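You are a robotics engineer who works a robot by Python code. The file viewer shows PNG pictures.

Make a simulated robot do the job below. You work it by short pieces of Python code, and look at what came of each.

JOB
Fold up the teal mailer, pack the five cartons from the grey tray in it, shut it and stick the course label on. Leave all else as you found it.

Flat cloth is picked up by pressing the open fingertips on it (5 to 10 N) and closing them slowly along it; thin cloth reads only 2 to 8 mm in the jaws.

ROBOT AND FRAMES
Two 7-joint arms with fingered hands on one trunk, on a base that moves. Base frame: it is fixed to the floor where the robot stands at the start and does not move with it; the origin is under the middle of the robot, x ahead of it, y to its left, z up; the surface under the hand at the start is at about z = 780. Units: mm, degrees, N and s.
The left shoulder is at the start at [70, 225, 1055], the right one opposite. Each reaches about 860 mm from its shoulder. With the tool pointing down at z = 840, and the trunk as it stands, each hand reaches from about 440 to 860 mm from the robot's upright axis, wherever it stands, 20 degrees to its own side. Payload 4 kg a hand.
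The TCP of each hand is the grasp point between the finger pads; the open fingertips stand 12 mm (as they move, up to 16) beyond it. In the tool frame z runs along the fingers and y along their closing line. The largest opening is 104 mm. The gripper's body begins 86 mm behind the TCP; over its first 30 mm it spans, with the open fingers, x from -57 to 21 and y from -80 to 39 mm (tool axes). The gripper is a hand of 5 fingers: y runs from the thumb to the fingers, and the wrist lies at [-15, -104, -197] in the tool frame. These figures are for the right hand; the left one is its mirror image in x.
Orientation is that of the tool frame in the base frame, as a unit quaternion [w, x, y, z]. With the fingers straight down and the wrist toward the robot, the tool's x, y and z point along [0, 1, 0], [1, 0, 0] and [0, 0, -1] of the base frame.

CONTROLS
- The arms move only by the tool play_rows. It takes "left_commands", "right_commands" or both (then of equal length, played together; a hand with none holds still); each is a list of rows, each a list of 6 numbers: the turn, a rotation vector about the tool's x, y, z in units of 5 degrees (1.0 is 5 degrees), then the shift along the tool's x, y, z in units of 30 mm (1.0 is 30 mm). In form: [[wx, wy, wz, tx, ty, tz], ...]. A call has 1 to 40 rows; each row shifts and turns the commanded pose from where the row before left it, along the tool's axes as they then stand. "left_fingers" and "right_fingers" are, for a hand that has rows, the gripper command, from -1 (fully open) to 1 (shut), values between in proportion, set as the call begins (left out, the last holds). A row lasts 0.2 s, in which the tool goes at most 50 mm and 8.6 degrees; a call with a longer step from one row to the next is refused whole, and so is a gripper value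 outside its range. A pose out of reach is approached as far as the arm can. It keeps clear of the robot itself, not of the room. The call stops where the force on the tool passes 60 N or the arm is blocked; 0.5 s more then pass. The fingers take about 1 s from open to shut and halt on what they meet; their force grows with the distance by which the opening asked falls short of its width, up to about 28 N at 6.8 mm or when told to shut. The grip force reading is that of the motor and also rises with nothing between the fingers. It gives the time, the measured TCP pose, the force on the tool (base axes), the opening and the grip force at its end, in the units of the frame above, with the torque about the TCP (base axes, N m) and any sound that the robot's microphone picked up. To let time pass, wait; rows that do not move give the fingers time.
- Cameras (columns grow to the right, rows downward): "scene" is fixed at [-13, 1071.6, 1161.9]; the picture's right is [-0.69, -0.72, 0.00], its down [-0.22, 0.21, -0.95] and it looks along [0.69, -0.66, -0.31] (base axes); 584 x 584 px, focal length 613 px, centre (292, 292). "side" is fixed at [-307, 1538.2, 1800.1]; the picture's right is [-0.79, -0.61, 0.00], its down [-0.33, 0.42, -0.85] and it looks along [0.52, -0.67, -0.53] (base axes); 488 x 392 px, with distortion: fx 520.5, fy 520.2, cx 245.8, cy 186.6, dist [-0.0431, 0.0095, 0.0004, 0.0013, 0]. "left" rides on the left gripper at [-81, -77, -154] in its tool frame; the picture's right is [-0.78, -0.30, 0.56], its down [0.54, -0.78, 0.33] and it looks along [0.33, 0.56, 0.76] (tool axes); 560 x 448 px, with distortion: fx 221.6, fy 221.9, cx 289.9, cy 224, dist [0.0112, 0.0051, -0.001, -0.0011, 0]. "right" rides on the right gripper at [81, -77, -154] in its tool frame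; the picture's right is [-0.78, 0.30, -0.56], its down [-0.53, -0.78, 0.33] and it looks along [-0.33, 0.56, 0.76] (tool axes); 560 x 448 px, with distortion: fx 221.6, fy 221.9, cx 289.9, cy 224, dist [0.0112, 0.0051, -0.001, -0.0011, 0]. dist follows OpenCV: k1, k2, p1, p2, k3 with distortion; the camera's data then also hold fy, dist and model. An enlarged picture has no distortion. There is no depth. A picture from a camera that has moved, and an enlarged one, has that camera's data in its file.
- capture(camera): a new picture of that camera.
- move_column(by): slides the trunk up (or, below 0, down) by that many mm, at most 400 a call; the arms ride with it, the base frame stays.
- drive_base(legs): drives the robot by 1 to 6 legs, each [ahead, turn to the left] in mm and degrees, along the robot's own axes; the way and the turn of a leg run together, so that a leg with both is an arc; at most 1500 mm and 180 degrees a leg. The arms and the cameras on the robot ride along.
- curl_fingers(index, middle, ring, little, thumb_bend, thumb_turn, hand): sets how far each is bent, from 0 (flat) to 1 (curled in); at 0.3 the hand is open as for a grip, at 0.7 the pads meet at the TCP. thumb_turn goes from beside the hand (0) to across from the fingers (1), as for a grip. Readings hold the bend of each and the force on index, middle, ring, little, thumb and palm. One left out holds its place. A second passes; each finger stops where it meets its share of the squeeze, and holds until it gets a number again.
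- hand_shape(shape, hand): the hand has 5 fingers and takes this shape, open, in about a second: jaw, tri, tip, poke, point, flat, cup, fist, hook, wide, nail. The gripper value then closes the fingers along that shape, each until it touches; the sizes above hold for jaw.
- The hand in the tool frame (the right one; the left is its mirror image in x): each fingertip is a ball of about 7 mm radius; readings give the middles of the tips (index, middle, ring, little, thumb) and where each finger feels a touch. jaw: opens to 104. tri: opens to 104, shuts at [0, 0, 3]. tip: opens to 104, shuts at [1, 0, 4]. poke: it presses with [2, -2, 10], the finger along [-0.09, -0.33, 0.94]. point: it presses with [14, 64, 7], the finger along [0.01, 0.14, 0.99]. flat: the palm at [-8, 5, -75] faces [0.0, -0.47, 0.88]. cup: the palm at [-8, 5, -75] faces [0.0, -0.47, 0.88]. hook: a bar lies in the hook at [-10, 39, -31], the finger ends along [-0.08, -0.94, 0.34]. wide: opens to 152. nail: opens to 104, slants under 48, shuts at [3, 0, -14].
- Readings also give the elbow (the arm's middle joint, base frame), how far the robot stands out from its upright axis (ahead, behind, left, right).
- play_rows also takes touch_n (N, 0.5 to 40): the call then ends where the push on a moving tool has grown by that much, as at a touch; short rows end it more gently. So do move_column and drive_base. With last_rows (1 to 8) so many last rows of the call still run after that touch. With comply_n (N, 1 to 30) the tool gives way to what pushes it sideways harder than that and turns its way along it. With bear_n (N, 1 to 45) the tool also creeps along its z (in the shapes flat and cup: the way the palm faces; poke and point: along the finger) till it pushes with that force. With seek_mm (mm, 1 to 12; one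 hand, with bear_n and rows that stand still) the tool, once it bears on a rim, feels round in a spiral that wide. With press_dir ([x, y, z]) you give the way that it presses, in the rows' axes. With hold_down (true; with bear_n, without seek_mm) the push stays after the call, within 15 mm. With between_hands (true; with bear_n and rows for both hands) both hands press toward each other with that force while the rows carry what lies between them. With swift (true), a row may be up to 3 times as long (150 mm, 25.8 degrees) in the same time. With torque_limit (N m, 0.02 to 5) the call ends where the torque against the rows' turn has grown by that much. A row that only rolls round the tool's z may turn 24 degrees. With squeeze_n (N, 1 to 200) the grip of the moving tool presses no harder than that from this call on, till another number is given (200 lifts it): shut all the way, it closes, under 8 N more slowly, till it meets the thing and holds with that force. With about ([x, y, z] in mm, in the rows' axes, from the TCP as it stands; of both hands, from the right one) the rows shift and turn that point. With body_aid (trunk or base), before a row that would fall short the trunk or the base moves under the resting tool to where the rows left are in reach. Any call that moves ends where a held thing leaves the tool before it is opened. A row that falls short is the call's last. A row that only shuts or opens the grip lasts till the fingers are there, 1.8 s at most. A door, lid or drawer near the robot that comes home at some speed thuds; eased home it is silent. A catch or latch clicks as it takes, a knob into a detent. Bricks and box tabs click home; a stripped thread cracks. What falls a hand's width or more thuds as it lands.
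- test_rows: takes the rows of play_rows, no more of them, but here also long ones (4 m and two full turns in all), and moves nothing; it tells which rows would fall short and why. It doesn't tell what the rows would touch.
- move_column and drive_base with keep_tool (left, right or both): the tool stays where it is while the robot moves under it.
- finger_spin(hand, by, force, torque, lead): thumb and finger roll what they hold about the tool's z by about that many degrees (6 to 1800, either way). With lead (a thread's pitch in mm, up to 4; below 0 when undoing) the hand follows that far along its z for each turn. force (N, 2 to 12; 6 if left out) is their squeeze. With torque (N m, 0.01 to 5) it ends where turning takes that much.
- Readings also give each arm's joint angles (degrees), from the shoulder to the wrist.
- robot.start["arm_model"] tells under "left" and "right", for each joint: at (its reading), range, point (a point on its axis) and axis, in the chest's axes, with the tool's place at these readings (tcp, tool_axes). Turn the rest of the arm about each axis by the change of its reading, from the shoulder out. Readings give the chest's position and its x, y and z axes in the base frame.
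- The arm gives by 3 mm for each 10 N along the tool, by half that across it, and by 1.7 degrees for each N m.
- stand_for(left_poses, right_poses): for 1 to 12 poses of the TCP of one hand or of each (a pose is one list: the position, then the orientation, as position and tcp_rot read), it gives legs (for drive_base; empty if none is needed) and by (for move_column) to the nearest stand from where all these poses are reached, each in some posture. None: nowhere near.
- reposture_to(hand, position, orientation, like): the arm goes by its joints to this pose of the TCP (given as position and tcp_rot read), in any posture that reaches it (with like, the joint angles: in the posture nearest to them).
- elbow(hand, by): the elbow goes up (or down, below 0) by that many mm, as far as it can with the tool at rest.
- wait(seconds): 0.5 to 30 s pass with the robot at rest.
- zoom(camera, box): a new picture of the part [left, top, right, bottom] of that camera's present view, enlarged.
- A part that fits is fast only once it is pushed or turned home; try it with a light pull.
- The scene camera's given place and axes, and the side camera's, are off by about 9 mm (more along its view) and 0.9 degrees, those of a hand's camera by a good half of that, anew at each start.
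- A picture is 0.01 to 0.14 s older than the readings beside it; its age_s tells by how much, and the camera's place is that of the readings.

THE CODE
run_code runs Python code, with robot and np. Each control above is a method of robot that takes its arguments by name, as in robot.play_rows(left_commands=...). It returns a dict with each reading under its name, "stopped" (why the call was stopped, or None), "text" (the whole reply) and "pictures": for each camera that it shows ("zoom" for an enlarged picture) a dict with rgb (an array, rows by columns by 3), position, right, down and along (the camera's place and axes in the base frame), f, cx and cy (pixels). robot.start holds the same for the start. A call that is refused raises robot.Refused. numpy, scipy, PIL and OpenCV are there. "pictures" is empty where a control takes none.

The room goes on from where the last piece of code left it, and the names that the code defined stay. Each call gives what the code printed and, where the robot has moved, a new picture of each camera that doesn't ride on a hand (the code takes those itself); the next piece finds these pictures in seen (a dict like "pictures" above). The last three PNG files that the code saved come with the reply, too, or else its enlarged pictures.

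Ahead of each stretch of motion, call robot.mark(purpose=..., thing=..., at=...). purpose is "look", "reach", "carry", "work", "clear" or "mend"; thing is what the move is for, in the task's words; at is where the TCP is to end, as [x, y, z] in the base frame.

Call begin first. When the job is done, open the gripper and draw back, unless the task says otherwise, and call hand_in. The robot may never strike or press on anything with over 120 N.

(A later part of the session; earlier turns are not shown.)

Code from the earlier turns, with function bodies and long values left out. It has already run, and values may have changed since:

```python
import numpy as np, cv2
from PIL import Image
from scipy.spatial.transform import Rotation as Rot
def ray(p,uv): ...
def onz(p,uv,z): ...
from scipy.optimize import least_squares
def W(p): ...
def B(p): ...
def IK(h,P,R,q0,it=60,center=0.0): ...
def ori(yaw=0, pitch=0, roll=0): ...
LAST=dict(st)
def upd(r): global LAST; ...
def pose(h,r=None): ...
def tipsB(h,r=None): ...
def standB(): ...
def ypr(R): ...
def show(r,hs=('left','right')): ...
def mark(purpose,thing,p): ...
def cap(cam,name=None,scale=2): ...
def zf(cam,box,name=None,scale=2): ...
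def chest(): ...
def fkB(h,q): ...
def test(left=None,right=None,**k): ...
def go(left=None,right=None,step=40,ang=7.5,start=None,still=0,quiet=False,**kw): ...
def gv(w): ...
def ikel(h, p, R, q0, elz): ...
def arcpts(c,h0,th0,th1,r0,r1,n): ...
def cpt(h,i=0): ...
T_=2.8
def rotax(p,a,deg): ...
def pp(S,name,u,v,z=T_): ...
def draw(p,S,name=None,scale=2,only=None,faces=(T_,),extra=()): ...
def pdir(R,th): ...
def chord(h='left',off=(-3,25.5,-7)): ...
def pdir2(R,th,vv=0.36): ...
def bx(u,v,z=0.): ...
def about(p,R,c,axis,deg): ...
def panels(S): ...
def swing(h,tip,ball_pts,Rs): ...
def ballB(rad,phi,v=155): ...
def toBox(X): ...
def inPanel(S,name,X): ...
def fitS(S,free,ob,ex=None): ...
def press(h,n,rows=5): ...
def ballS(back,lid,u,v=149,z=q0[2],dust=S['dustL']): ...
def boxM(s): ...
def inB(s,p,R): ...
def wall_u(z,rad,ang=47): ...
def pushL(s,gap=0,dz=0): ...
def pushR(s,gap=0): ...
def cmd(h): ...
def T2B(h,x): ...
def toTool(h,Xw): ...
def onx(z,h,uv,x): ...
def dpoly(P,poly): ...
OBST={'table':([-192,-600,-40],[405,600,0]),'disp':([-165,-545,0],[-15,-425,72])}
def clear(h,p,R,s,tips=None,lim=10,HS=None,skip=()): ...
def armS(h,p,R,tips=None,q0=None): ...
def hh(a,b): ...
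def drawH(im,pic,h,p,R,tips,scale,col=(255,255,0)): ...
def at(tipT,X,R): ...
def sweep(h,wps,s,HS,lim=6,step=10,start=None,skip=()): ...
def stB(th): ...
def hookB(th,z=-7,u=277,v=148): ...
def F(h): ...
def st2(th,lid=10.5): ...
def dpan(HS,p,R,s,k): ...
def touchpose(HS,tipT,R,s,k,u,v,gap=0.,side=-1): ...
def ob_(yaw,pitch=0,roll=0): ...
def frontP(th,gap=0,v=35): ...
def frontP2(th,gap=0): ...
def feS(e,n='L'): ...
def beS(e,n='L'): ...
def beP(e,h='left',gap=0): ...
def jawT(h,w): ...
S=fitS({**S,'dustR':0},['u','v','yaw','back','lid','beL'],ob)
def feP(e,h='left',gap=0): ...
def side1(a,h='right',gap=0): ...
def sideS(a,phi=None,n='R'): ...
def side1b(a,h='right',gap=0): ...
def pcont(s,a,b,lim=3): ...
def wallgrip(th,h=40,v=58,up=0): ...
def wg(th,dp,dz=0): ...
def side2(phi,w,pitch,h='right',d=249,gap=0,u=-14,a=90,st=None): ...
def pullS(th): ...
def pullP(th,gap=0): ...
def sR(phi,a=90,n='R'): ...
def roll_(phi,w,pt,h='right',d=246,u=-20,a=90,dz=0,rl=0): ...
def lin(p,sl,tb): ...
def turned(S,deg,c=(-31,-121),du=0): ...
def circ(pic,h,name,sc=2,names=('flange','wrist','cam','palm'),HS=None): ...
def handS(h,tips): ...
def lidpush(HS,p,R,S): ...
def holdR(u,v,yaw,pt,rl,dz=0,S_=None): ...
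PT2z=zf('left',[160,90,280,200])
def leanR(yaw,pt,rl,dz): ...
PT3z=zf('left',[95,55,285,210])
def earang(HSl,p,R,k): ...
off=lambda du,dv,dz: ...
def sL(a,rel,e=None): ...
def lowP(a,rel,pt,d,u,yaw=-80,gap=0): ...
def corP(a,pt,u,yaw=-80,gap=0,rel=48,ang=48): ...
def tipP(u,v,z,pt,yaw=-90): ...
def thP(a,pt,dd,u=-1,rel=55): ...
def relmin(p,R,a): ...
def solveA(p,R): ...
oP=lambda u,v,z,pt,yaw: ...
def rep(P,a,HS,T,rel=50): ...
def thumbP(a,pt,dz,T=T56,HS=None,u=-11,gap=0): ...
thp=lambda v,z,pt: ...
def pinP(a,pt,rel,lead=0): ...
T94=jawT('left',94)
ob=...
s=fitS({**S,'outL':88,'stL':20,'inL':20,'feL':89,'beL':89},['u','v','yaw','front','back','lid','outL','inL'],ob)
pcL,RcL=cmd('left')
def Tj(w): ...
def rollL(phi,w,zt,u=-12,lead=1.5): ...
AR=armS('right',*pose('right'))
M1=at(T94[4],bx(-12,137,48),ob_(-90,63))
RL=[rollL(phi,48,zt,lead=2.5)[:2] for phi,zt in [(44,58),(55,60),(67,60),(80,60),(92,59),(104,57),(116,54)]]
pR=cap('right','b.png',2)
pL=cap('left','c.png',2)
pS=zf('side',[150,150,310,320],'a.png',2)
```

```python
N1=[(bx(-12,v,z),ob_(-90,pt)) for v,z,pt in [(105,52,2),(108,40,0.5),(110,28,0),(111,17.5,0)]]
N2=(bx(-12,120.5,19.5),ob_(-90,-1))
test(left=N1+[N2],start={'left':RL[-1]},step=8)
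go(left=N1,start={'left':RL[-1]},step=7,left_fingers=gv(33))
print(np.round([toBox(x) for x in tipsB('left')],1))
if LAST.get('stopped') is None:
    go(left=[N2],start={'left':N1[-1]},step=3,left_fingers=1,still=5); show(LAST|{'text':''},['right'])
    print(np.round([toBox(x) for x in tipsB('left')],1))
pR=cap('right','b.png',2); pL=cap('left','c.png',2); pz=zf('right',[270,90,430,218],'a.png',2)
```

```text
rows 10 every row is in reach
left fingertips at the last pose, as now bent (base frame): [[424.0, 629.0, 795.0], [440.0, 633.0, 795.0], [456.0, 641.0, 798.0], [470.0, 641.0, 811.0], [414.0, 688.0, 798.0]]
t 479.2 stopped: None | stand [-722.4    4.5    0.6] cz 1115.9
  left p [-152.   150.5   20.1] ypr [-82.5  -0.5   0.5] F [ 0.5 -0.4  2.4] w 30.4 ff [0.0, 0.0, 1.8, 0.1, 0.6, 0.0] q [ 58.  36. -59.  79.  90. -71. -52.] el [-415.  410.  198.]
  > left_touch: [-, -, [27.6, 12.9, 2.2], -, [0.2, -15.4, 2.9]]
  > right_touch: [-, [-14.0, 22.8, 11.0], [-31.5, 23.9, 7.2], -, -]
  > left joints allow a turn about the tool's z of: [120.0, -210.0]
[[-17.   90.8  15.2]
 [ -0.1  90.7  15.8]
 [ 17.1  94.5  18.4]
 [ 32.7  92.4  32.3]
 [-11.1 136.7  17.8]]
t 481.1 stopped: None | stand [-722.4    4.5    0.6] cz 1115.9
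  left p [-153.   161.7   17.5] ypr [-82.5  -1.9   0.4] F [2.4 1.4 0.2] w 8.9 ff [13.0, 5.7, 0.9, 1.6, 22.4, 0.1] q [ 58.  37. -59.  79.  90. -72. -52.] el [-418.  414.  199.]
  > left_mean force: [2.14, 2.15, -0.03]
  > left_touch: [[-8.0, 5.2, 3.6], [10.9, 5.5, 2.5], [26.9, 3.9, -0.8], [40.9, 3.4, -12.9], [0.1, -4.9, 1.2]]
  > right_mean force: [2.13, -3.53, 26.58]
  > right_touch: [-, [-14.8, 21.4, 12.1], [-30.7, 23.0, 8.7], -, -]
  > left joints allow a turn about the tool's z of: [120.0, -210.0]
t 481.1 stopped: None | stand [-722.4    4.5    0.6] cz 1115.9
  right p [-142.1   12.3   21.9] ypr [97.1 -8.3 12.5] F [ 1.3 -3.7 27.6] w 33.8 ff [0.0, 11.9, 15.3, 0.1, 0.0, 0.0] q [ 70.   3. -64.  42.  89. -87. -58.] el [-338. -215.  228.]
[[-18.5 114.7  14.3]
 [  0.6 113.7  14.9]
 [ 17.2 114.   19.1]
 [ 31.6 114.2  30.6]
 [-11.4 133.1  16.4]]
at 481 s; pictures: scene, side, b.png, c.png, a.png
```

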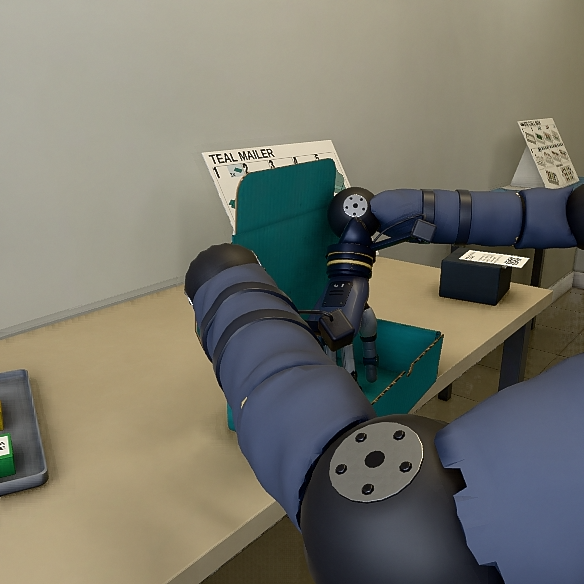

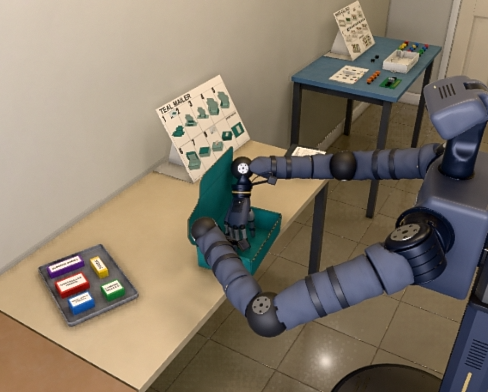

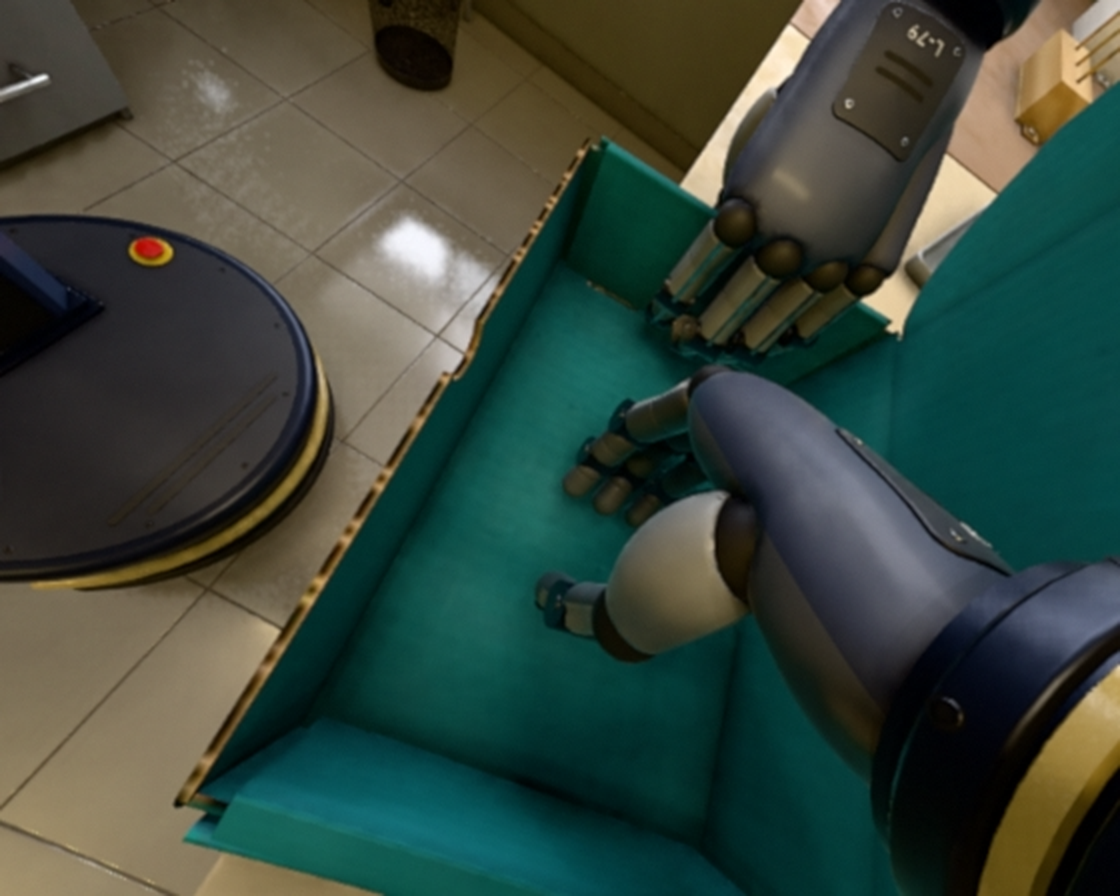

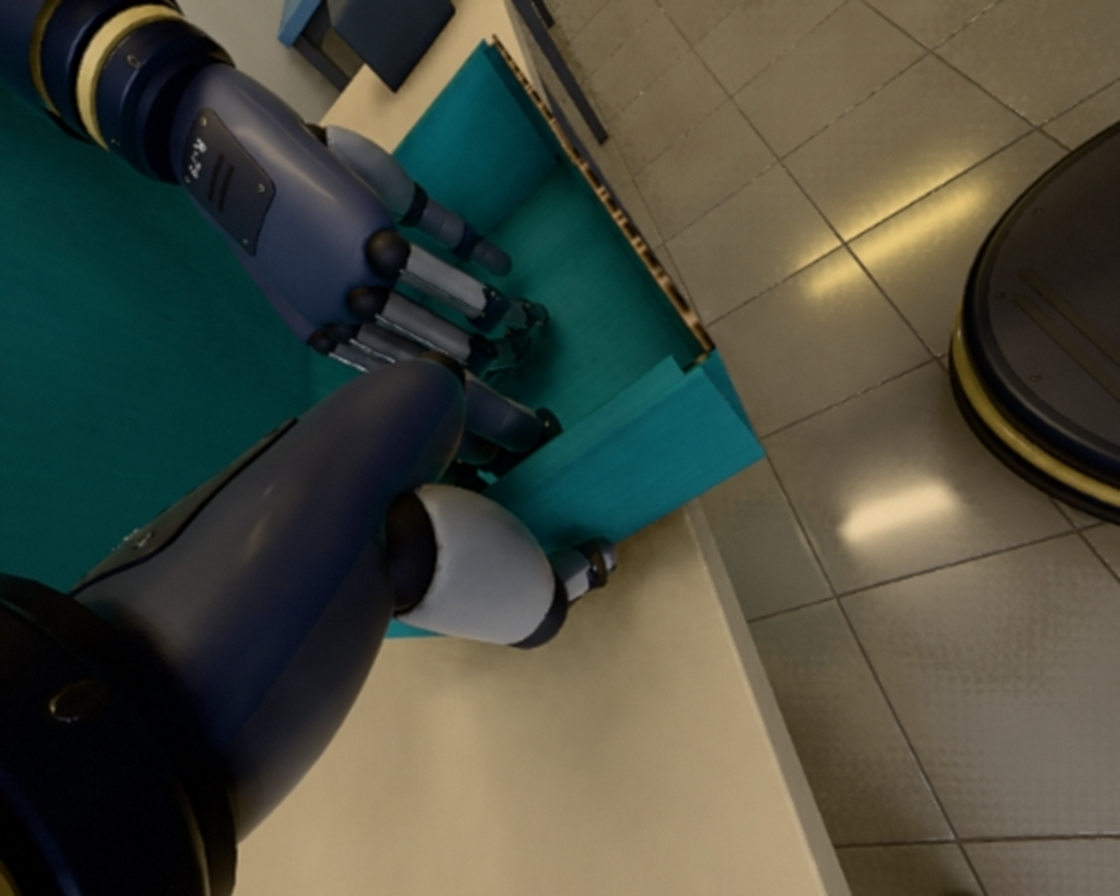

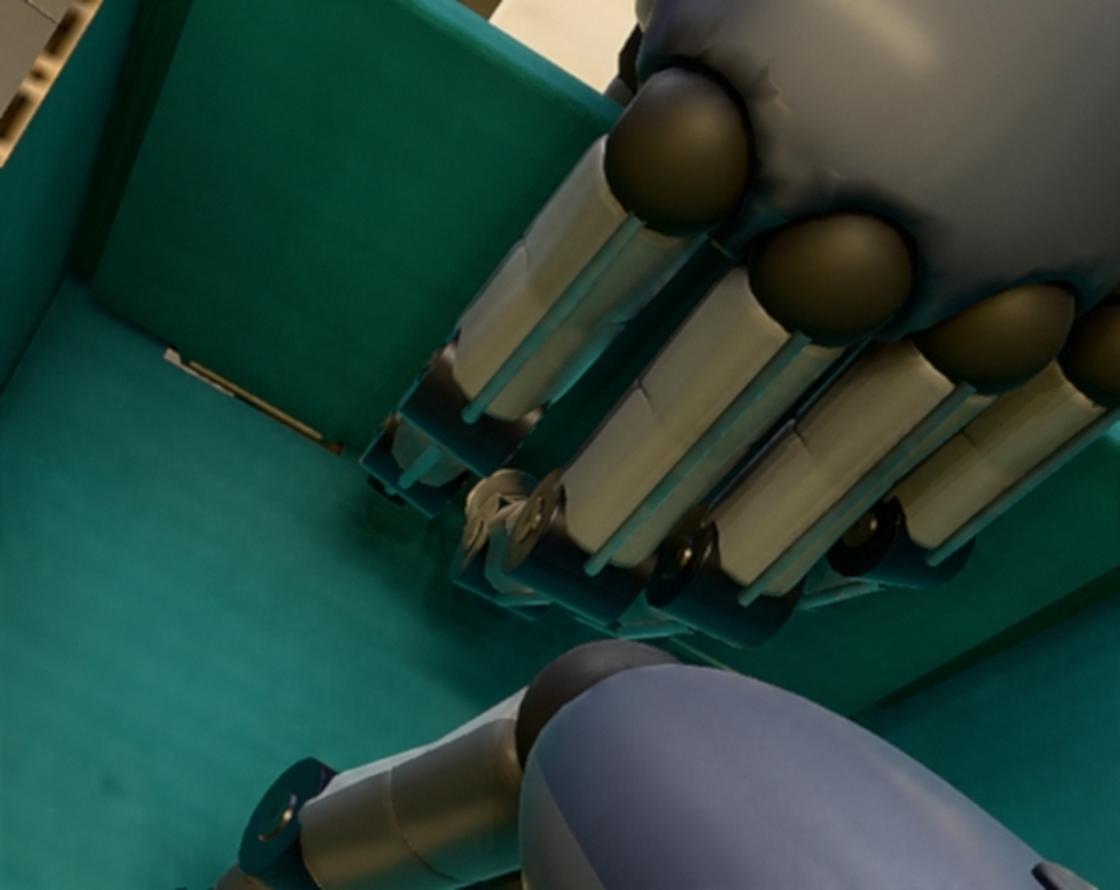

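```python
S.update(outL=90,stL=90,inL=90,feL=90,beL=90)
ZT2=zf('side',[35,240,145,328],'a.png',2.4)
Image.fromarray(PT3z['rgb']).resize((PT3z['rgb'].shape[1]*2,PT3z['rgb'].shape[0]*2),Image.LANCZOS).save('b.png')
Image.fromarray(PT2z['rgb']).resize((PT2z['rgb'].shape[1]*2,PT2z['rgb'].shape[0]*2),Image.LANCZOS).save('c.png')
print(ZT2['rgb'].shape,PT3z['rgb'].shape,PT2z['rgb'].shape, B(PT3z['position']),B(PT2z['position']),B(ZT2['position']))
```

```text
(392, 488, 3) (445, 560, 3) (445, 560, 3) [-168.8  188.5  173.1] [-201.8  168.2  219.6] [-773.9 1129.1 1021.7]
at 481 s; pictures: a.png, b.png, c.png
```

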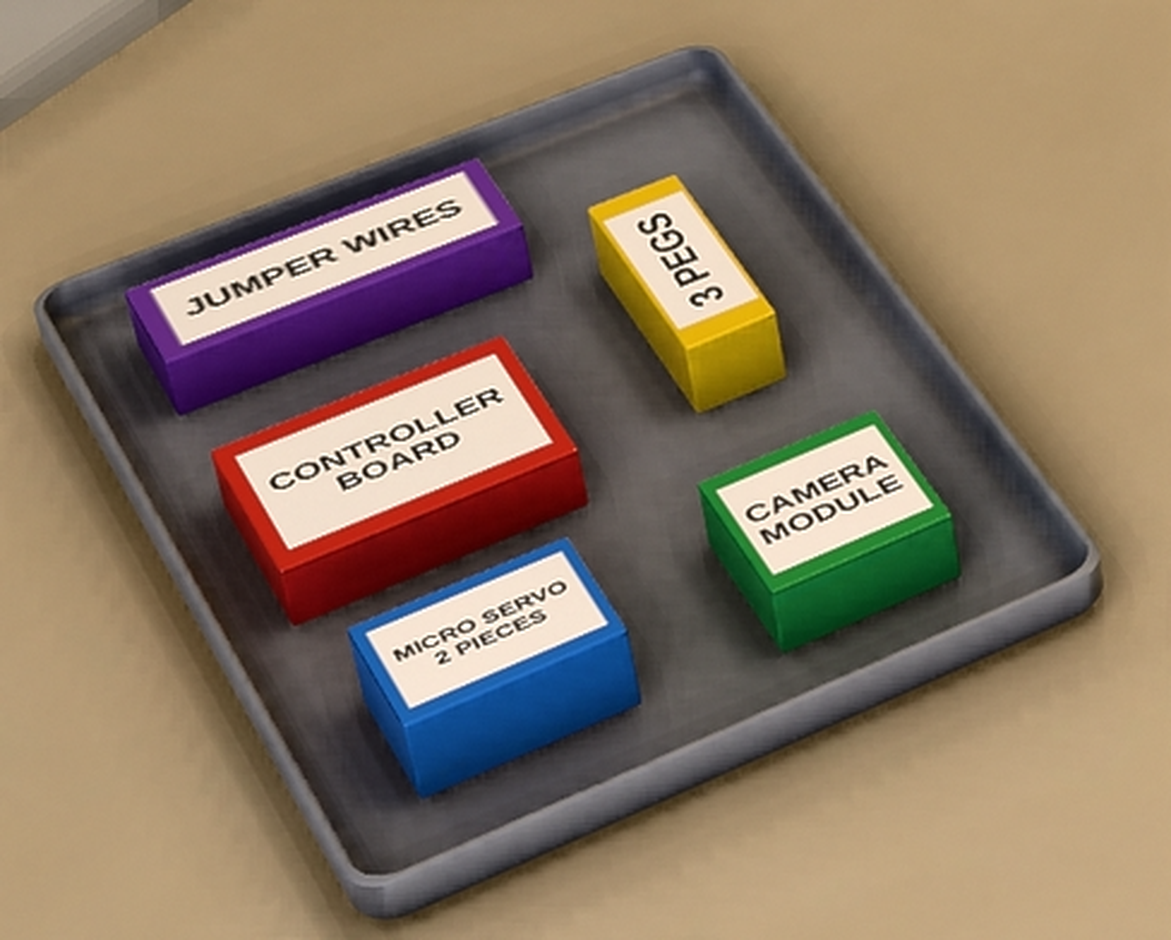

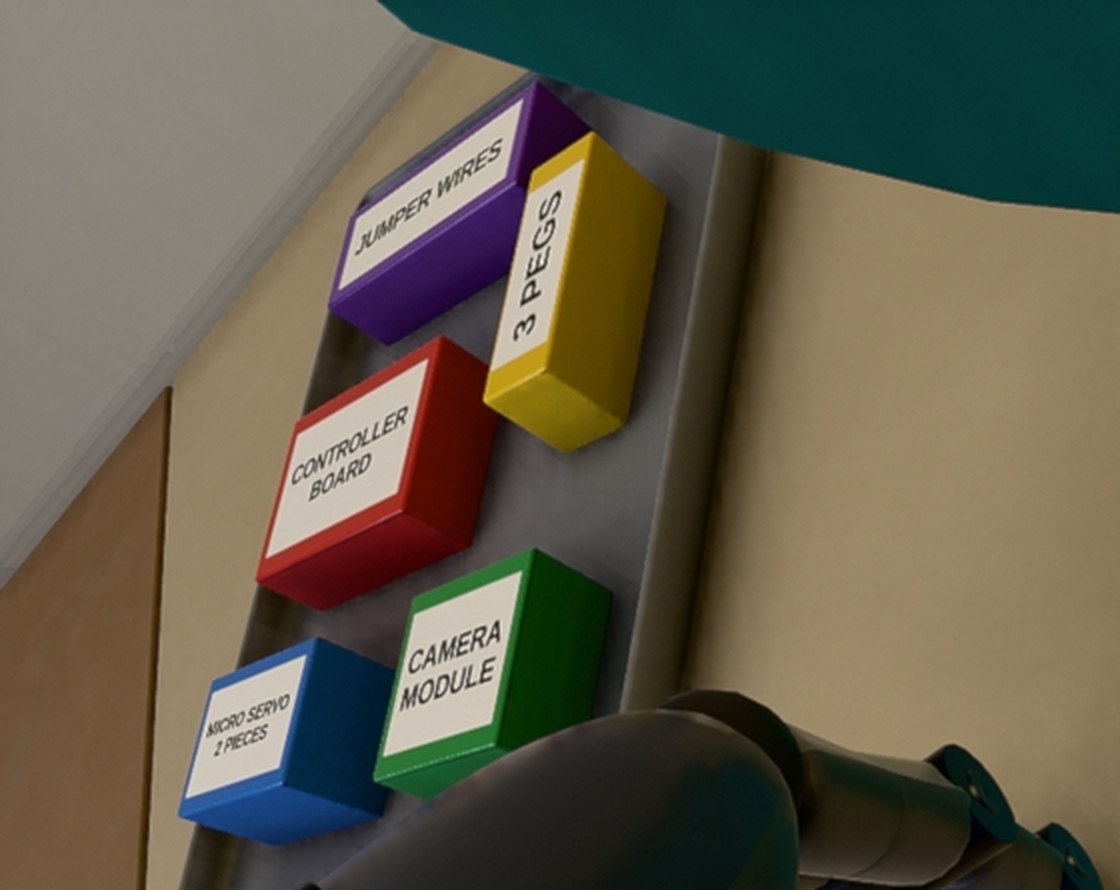

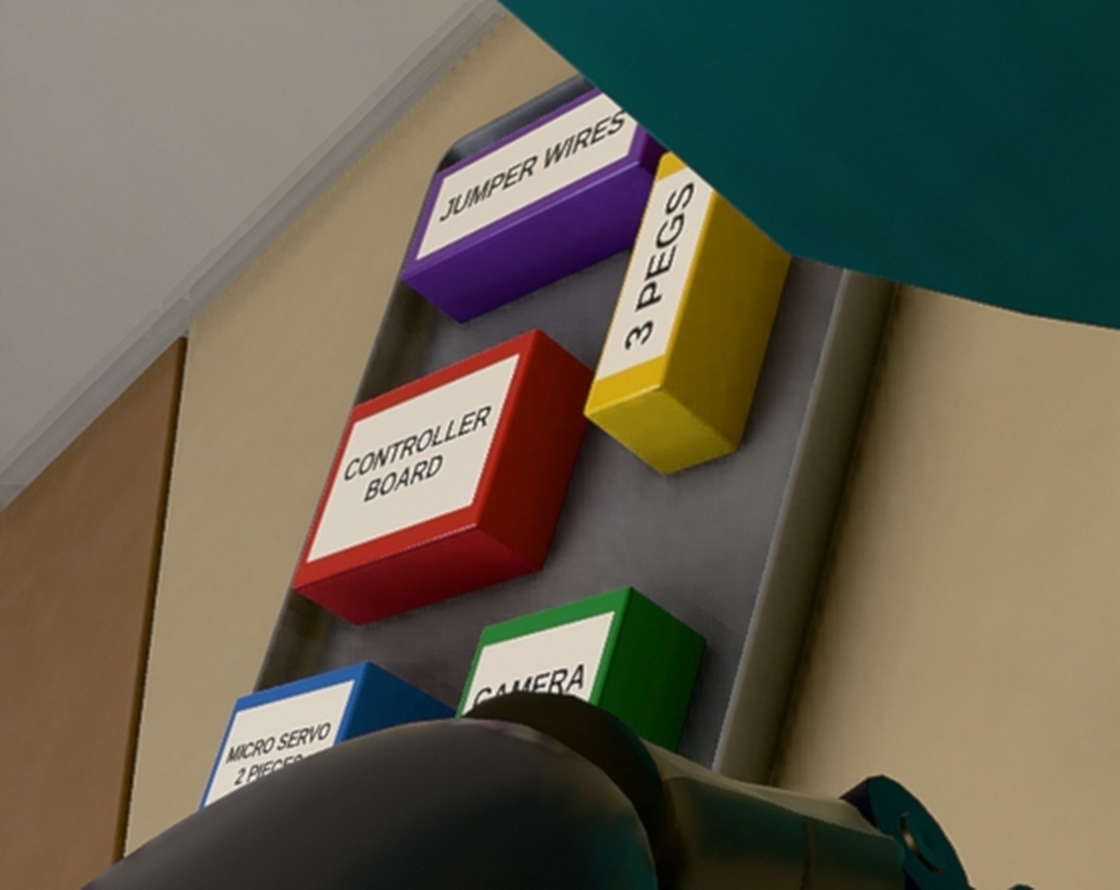

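```python
OBS={'purple':[(ZT2,2.4,dict(FLt=(126,291),FRt=(478,159),NRt=(523,223),NLt=(166,358),NLb=(179,413),NRb=(533,277))),(PT3z,2,dict(FLt=(351,214),FRt=(538,82),NLt=(329,305),NLb=(388,345))),(PT2z,2,dict(FLt=(436,174),NLt=(402,276),NRt=(640,162),NLb=(460,322)))],
'red':[(ZT2,2.4,dict(FLt=(213,453),FRt=(502,337),NRt=(578,449),NLt=(283,571),NLb=(295,625),NRb=(588,501))),(PT3z,2,dict(FLt=(295,420),FRt=(441,337),NRt=(402,511),NLt=(256,579),NLb=(322,611),NRb=(471,546))),(PT2z,2,dict(FLt=(355,406),FRt=(538,329),NRt=(477,525),NLt=(293,588),NLb=(358,626),NRb=(543,569)))],
'blue':[(ZT2,2.4,dict(FLt=(347,629),FRt=(568,538),NRt=(627,629),NLt=(403,724),NLb=(419,798),NRb=(641,701))),(PT3z,2,dict(FLt=(213,681),FRt=(317,638),NRt=(282,783),NLt=(178,814),NLb=(273,845),NRb=(382,816))),(PT2z,2,dict(FLt=(238,698),FRt=(368,662)))],
'green':[(ZT2,2.4,dict(FLt=(697,485),FRt=(876,410),NRt=(951,515),NLt=(772,593),NLb=(782,652),NRb=(960,572))),(PT3z,2,dict(FLt=(414,598),FRt=(534,548),NRt=(495,747),NLt=(373,778),FRb=(612,592))),(PT2z,2,dict(FLt=(483,628),FRt=(631,587),FRb=(706,641)))],
'yellow':[(ZT2,2.4,dict(FLt=(588,210),FRt=(677,175),NRt=(775,312),NLt=(686,349),NLb=(698,412),NRb=(785,375))),(PT3z,2,dict(FLt=(533,170),FRt=(593,131),NRt=(544,371),NLt=(483,401),NLb=(565,454),NRb=(626,425),FRb=(667,198))),(PT2z,2,dict(NLt=(585,412),NRt=(663,387),NLb=(666,475),NRb=(738,449)))]}
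def corner(c,k):
    u,v,yaw,a,b,h,z0=c; x=(1 if k[0]=='F' else -1)*a/2; y=(1 if k[1]=='L' else -1)*b/2; t=np.radians(yaw)
    return np.array([u+x*np.cos(t)-y*np.sin(t),v+x*np.sin(t)+y*np.cos(t),z0+(h if k[2]=='t' else 0)])
def fitC(obs,x0,fixed=None):
    def f(x):
        o=[]
        for p,sc,d in obs:
            for k,uv in d.items(): o+=list(np.cross(W(corner(x,k))-p['position'],ray(p,np.array(uv)/sc)))
        return np.r_[o,fixed(x) if fixed else []]
    r=least_squares(f,x0); return r.x,np.sqrt(np.mean(r.fun**2)*3)
CT={}
for k,x0 in dict(purple=[270,385,-20,30,100,22,3],red=[200,430,-20,55,85,25,3],blue=[125,465,-20,40,60,35,3],green=[85,385,-20,45,50,25,3],yellow=[190,335,-20,65,25,25,3]).items():
    CT[k],e=fitC(OBS[k],x0); print(k,CT[k].round(1),round(e,1))
for uv in [(36,305),(705,45),(1101,560),(365,885)]: print(B(onz(ZT2,np.array(uv)/2.4,W([0,0,16])[2])).round())
```

```text
purple [260.8 392.5 -25.   34.7  99.5  19.5   4.4] 1.0
red [186.1 438.6 -24.2  55.1  79.   19.1   4.7] 0.9
blue [110.8 478.3 -24.4  40.8  57.8  25.6   4.2] 0.7
green [ 73.6 396.2 -24.1  49.6  49.7  20.9   4.8] 0.8
yellow [172.1 346.  -24.6  71.2  25.5  22.9   4.7] 0.9
[321. 443.  16.]
[244. 263.  16.]
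[  3. 370.  16.]
[ 83. 548.  16.]
at 481 s; pictures: none, as the robot has not moved
```

```python
c0,Rc0=chest(); st0=standB(); print(c0,Rc0,st0)
def ikS(h,p,R,stand,q0,dz=0,center=0.3):
    Q=Rot.from_euler('z',stand[2]-st0[2],degrees=True).as_matrix(); c=np.r_[stand[:2],0]+Q@(c0-np.r_[st0[:2],0])+[0,0,dz]; Rc=Q@Rc0
    q,e,a,pts=IK(h,Rc.T@(np.asarray(p,float)-c),Rc.T@R,q0,center=center); return q,e,a,pts@Rc.T+c
qL0=[54,42,-55,87,44,-73,39]
for stand in ([-520,40,0],[-480,60,0],[-460,100,0],[-500,60,8]):
    print('stand',stand)
    for nm,p,R in [('purple',[261,392,16],ori(-24.5,6)),('purple up',[240,392,90],ori(-24.5,6)),('blue',[111,478,18],ori(-24.5,0)),('green',[74,396,16],ori(-24.5,0))]+[(f'box{ub} {du},{dv}',[ub+du,45+dv,z],ori(0,0)) for ub in(-85,0,60) for du,dv,z in[(-40,48,100),(0,-92,100)]]:
        q,e,a,pts=ikS('left',p,R,stand,qL0); print('  ',nm,q.round(),round(e,1),round(a,1),'el',pts[3].round())
```

```text
[-726.     5.3  336.4] [[ 1. -0. -0.]
 [ 0.  1. -0.]
 [ 0.  0.  1.]] [-722.4    4.5    0.6]
stand [-520, 40, 0]
   purple [ 75.  19. -42.   5.  81. -49. -56.] 7.9 0.8 el [-143.  359.  272.]
   purple up [ 71.  32. -48.  37.  76. -58. -33.] 0.0 0.0 el [-176.  427.  258.]
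   blue [ 52.  56. -48.  65.  84. -56. -27.] 0.0 0.0 el [-288.  529.  225.]
   green [ 47.  60. -51.  87.  73. -52.  -5.] 0.0 0.0 el [-312.  543.  225.]
   box-85 -40,48 [ 86.  29. -96. 136.  47. -98. 106.] 0.1 0.0 el [-157.  409.  316.]
   box-85 0,-92 [ 86.   4. -94. 110.  50. -97. 105.] 0.1 0.0 el [-124.  271.  316.]
   box0 -40,48 [ 76.  31. -83. 121.  42. -94.  86.] 0.1 0.0 el [-167.  416.  268.]
   box0 0,-92 [ 78.   5. -85.  95.  42. -94.  86.] 0.1 0.0 el [-129.  277.  273.]
   box60 -40,48 [ 73.  28. -77. 109.  41. -90.  75.] 0.1 0.0 el [-165.  405.  253.]
   box60 0,-92 [ 76.   3. -80.  83.  39. -88.  75.] 0.1 0.0 el [-131.  264.  262.]
stand [-480, 60, 0]
   purple [ 62.  33. -49.  44.  76. -50. -29.] 0.0 0.0 el [-156.  455.  216.]
   purple up [ 64.  41. -50.  59.  74. -57. -18.] 0.0 0.0 el [-174.  490.  237.]
   blue [ 46.  63. -48.  80.  82. -52. -18.] 0.0 0.0 el [-286.  572.  233.]
   green [ 43.  65. -51.  98.  69. -51.   4.] 0.0 0.0 el [-299.  578.  233.]
   box-85 -40,48 [  95.   20. -104.  140.   52.  -97.  121.] 0.1 0.0 el [-98. 382. 362.]
   box-85 0,-92 [  95.   -2. -101.  112.   57.  -94.  116.] 0.0 0.0 el [-85. 254. 362.]
   box0 -40,48 [ 80.  27. -89. 126.  44. -98.  96.] 0.1 0.0 el [-114.  417.  287.]
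   box0 0,-92 [ 81.   2. -89.  99.  45. -96.  94.] 0.1 0.0 el [-87. 278. 287.]
   box60 -40,48 [ 76.  27. -82. 115.  42. -94.  84.] 0.1 0.0 el [-118.  415.  266.]
   box60 0,-92 [ 78.   2. -83.  88.  41. -92.  83.] 0.1 0.0 el [-90. 274. 270.]
stand [-460, 100, 0]
   purple [ 59.  37. -52.  58.  71. -49. -15.] 0.0 0.0 el [-152.  510.  206.]
   purple up [ 62.  43. -52.  70.  69. -57.  -7.] 0.0 0.0 el [-164.  538.  231.]
   blue [ 44.  65. -50.  90.  77. -50.  -7.] 0.0 0.0 el [-276.  618.  236.]
   green [ 42.  64. -52. 106.  62. -52.  14.] 0.0 0.0 el [-279.  616.  228.]
   box-85 -40,48 [ 101.    9. -106.  136.   58.  -96.  130.] 0.0 0.0 el [-69. 356. 393.]
   box-85 0,-92 [  95.  -10. -100.  107.   59.  -95.  118.] 0.1 0.0 el [-73. 249. 362.]
   box0 -40,48 [ 87.  18. -96. 125.  49. -97. 106.] 0.1 0.0 el [-74. 410. 321.]
   box0 0,-92 [ 82.  -5. -90.  95.  46. -97.  98.] 0.1 0.0 el [-69. 277. 295.]
   box60 -40,48 [ 79.  20. -87. 115.  44. -96.  91.] 0.1 0.0 el [-81. 418. 279.]
   box60 0,-92 [ 79.  -5. -85.  84.  42. -93.  86.] 0.1 0.0 el [-72. 277. 277.]
stand [-500, 60, 8]
   purple [ 76.   8. -54.   5.  89. -48. -53.] 20.9 0.9 el [-151.  368.  267.]
   purple up [ 74.  20. -50.  34.  74. -57. -31.] 0.0 0.0 el [-177.  434.  261.]
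   blue [ 57.  45. -52.  66.  78. -57. -24.] 0.0 0.0 el [-288.  543.  214.]
   green [ 53.  48. -56.  86.  68. -56.  -3.] 0.0 0.0 el [-309.  553.  206.]
   box-85 -40,48 [ 90.  16. -98. 131.  49. -95. 108.] 0.1 0.0 el [-156.  408.  332.]
   box-85 0,-92 [ 84.  -8. -93. 103.  48. -97. 101.] 0.1 0.0 el [-137.  274.  305.]
   box0 -40,48 [ 78.  18. -86. 116.  43. -94.  87.] 0.1 0.0 el [-166.  417.  274.]
   box0 0,-92 [ 79.  -7. -87.  88.  42. -91.  85.] 0.1 0.0 el [-140.  276.  279.]
   box60 -40,48 [ 75.  16. -81. 104.  41. -90.  76.] 0.1 0.0 el [-165.  405.  258.]
   box60 0,-92 [ 78. -10. -83.  75.  41. -85.  75.] 0.1 0.0 el [-143.  262.  273.]
at 481 s; pictures: none, as the robot has not moved
```

```python
import inspect
print(S)
print(pose('left'), cmd('left'))
print(N2)
zf('side',[150,150,310,320],'a.png')
cap('left','b.png')
cap('right','c.png')
```

```text
{'u': -126.26, 'v': 40.45, 'yaw': 7.69, 'back': 83.04, 'lid': 11.81, 'dustL': 0, 'dustR': 0, 'front': 85.86, 'feL': 90, 'beL': 90, 'beR': 90, 'feR': 90, 'outR': 90, 'stR': 90, 'inR': 90, 'outL': 90, 'stL': 90, 'inL': 90}
(array([-153. ,  161.7,   17.5]), array([[ 1. ,  0.1,  0. ],
       [ 0.1, -1. ,  0. ],
       [ 0. , -0. , -1. ]])) (array([-154.7,  160.2,   20. ]), array([[ 1. ,  0.1, -0. ],
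       [ 0.1, -1. ,  0.1],
       [-0. , -0.1, -1. ]]))
(array([-154.3,  158.3,   19.5]), array([[ 1. ,  0.1, -0. ],
       [ 0.1, -1. ,  0. ],
       [ 0. , -0. , -1. ]]))
at 481 s; pictures: scene, side, a.png, b.png, c.png
```

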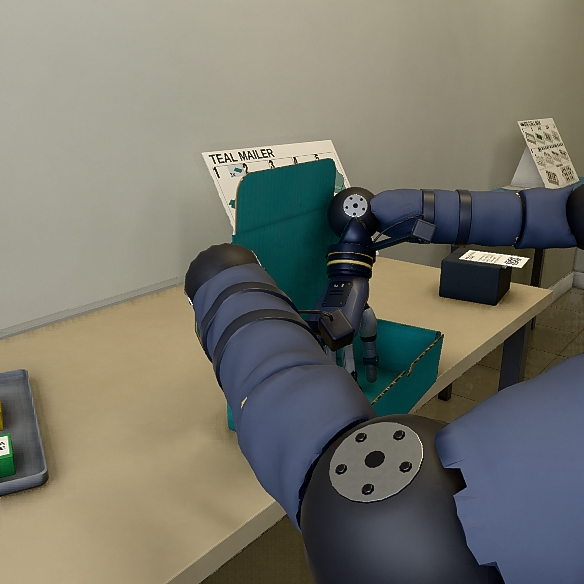

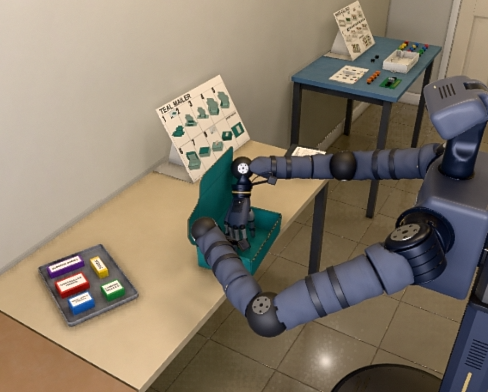

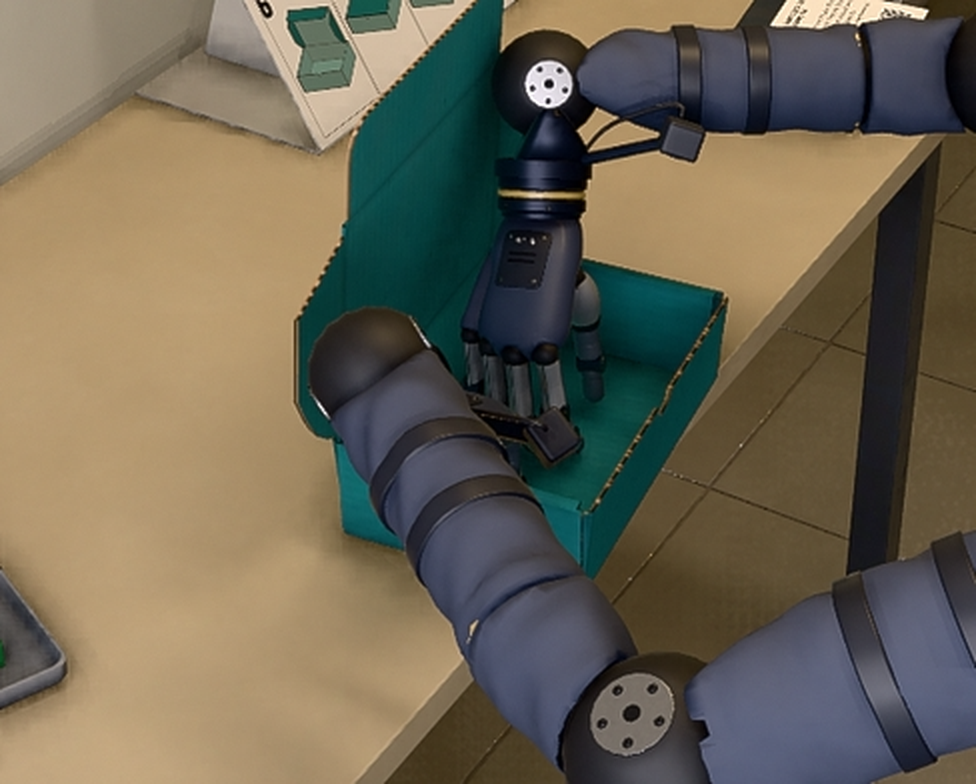

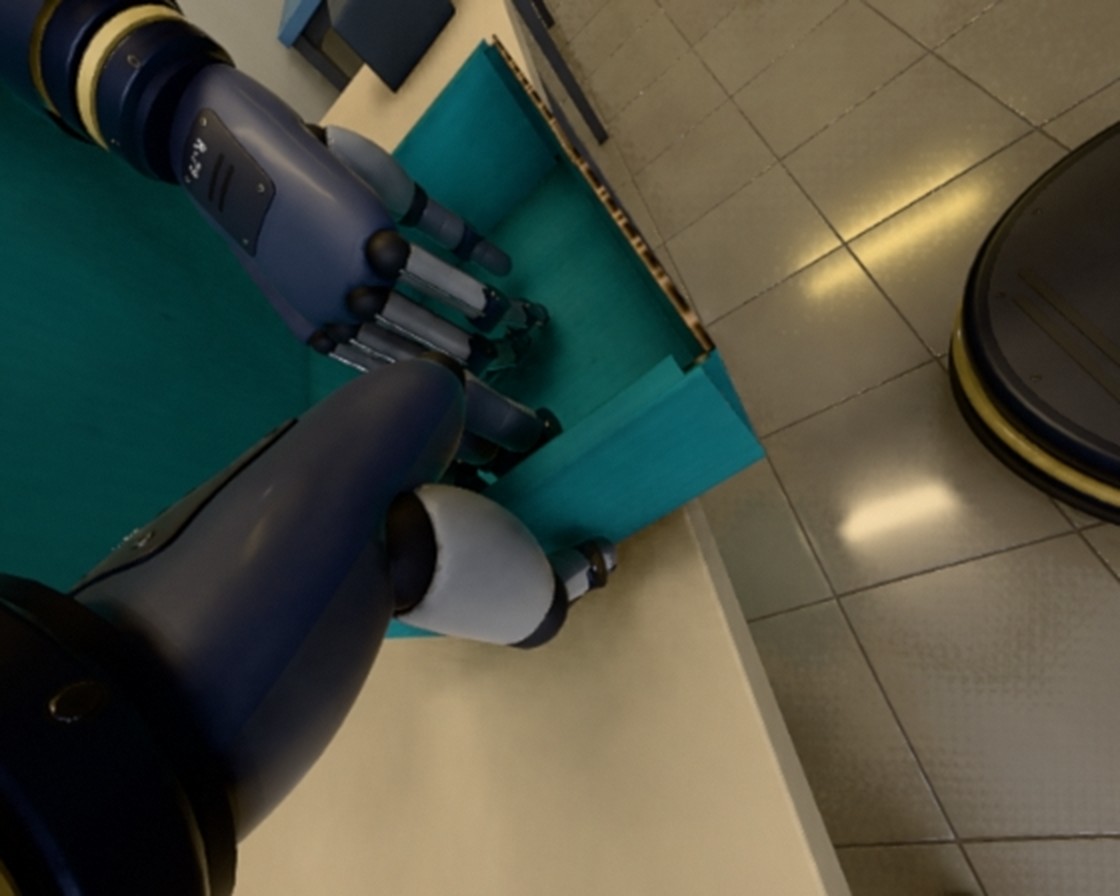

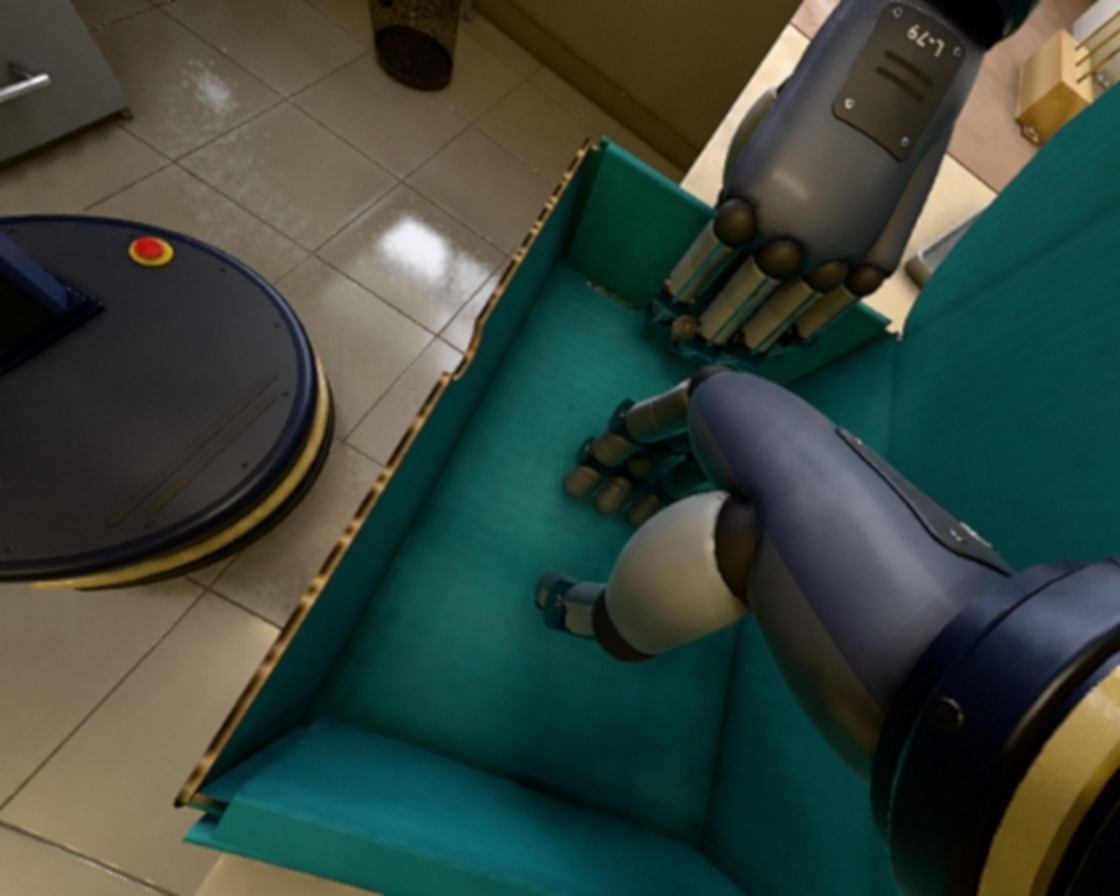

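```python
mark('work','left side wall of the teal mailer',pose('left')[0]-[0,0,3])
r=upd(robot.play_rows(left_commands=[[0]*6]*8,bear_n=18)); show(r)
print(r['text'][-900:])
print(cmd('left'))
cap('right','c.png'); zf('right',[250,40,480,220],'a.png')
```

```text
t 482.9 stopped: None | stand [-722.4    4.5    0.7] cz 1116.0
  left p [-152.9  162.4   15.1] ypr [-82.6  -1.5   0.9] F [-1.8  4.8 19.4] w 8.8 ff [13.1, 6.9, 1.0, 2.2, 27.5, 0.1] q [ 58.  36. -58.  78.  90. -72. -53.] el [-421.  413.  198.]
  right p [-142.5   11.8   22.2] ypr [96.9 -8.4 12.3] F [ 5.4 -1.9 24.5] w 33.7 ff [0.1, 10.9, 14.0, 0.0, 0.0, 0.1] q [ 70.   3. -64.  42.  89. -86. -58.] el [-338. -215.  228.]
  > left_mean force: [-0.81, 3.21, 14.27]
  > left_touch: [[-6.3, 4.3, 3.8], [10.8, 4.5, 3.0], [26.8, 3.7, -0.7], [43.1, 4.0, -11.9], [0.5, -4.7, 0.7]]
  > right_mean force: [4.78, -3.07, 25.7]
  > right_touch: [-, [-14.9, 22.9, 11.5], [-30.7, 23.4, 7.8], -, -]
  > left joints allow a turn about the tool's z of: [120.0, -210.0]
orce: [5.6, -1.2, 24.5]
right_mean force: [4.78, -3.07, 25.7]
right_still pressing with: 25
right_torque: [0.59, -0.5, -0.14]
right_gripper_width: 33.7
right_grasp_force: 0.0
right_shape: jaw
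right_bend: [0.57, 0.57, 0.56, 0.57, 0.57, 1.0]
right_finger forces: [0.1, 10.9, 14.0, 0.0, 0.0, 0.1]
right_fingertips: [[6.0, 24.3, 4.1], [-10.9, 24.6, 3.5], [-28.1, 24.4, 0.5], [-42.2, 25.7, -12.0], [0.3, -25.3, 2.7]]
right_touch: [-, [-14.9, 22.9, 11.5], [-30.7, 23.4, 7.8], -, -]
right_joint angles: [69.8, 3.1, -64.0, 41.7, 89.0, -86.3, -58.5]
right_elbow: [287.5, 261.5, 1007.7]
left joints allow a turn about the tool's z of: [120.0, -210.0]
trunk travel left (down, up): [-611.0, 329.0]
robot x, y, heading: [-121.5, 431.2, 7.9]
stands out: [704.0, 270.0, 487.0, 308.0]
chest position: [-127.1, 431.8, 1116.0]
chest axes: [[0.9908, 0.1352, 0.0047], [-0.1352, 0.9908, 0.0004], [-0.0046, -0.0011, 1.0]]
(array([-155.1,  160.4,    6.3]), array([[ 1. ,  0.1, -0. ],
       [ 0.1, -1. ,  0.1],
       [-0. , -0.1, -1. ]]))
at 483 s; pictures: scene, side, c.png, a.png
```

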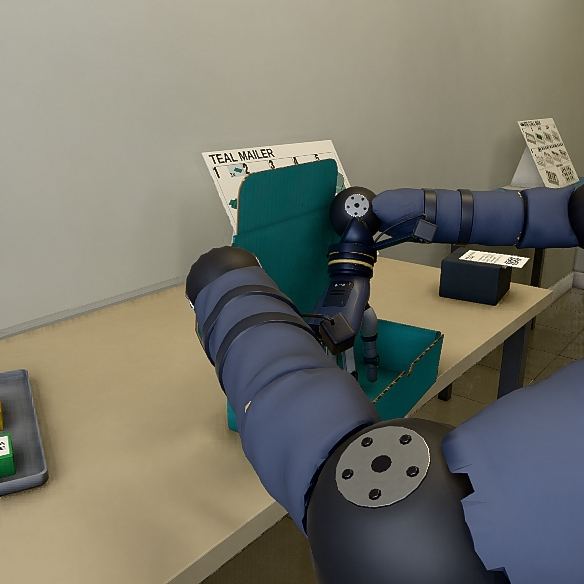

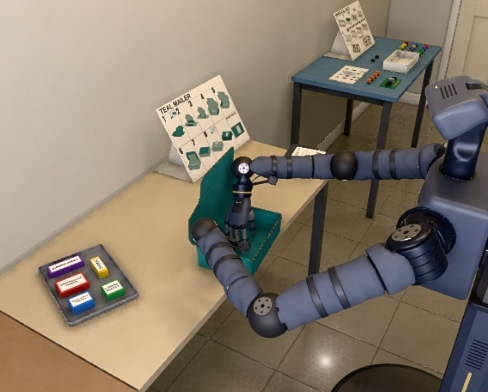

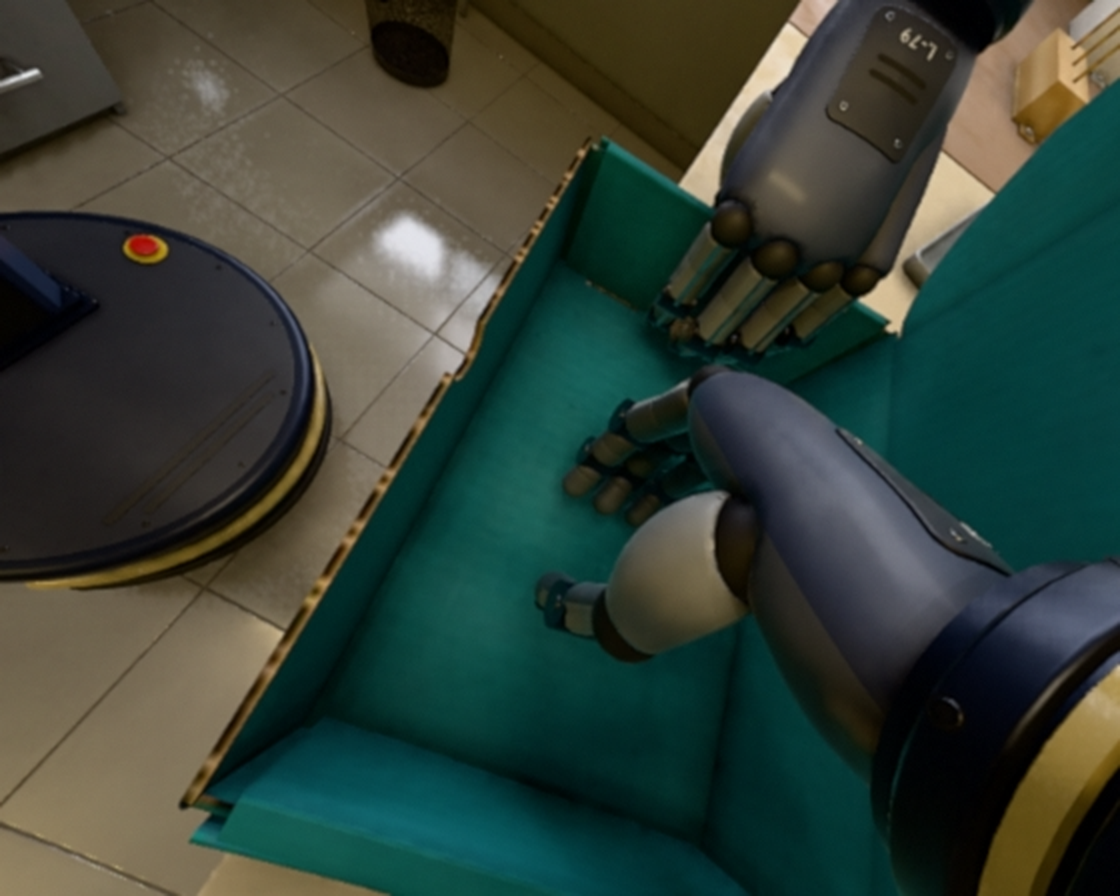

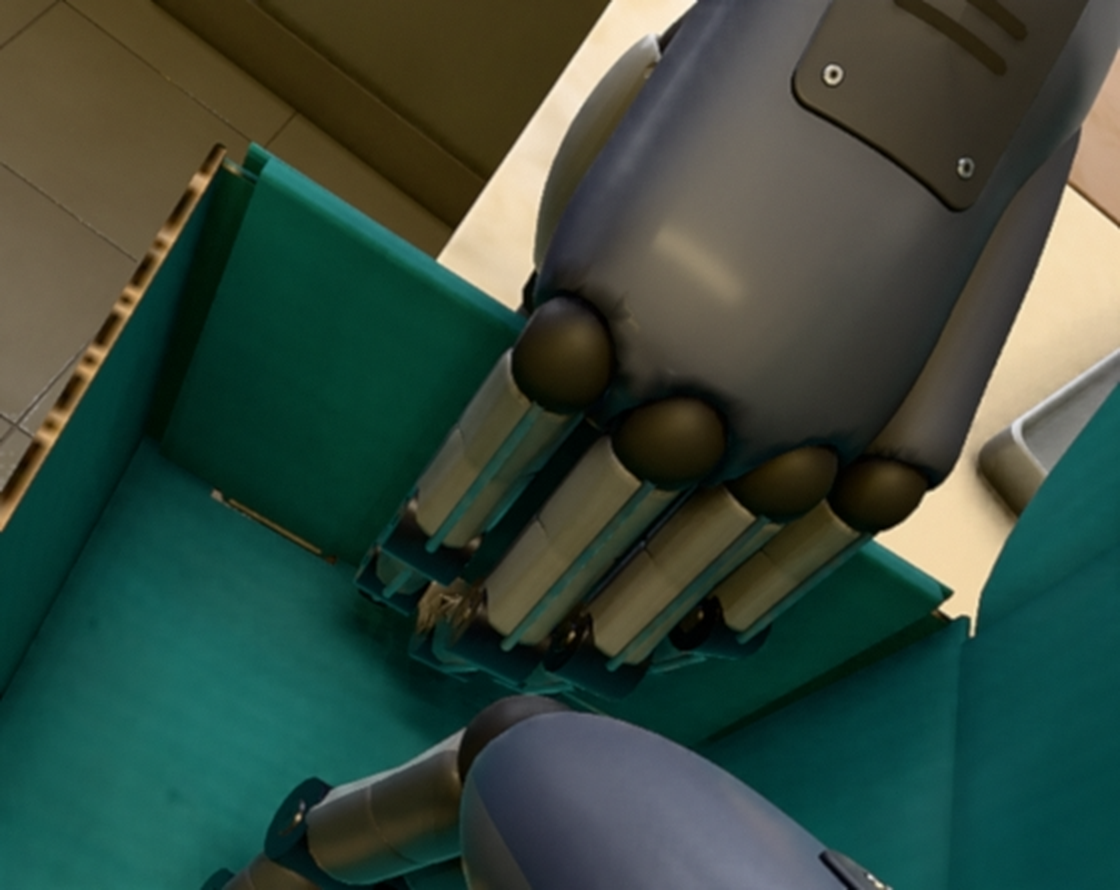

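```python
print(OBST)
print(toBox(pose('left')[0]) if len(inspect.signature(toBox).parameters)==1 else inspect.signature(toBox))
```

```text
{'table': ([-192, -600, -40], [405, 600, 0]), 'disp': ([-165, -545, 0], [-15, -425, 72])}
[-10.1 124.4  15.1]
at 483 s; pictures: none, as the robot has not moved
```

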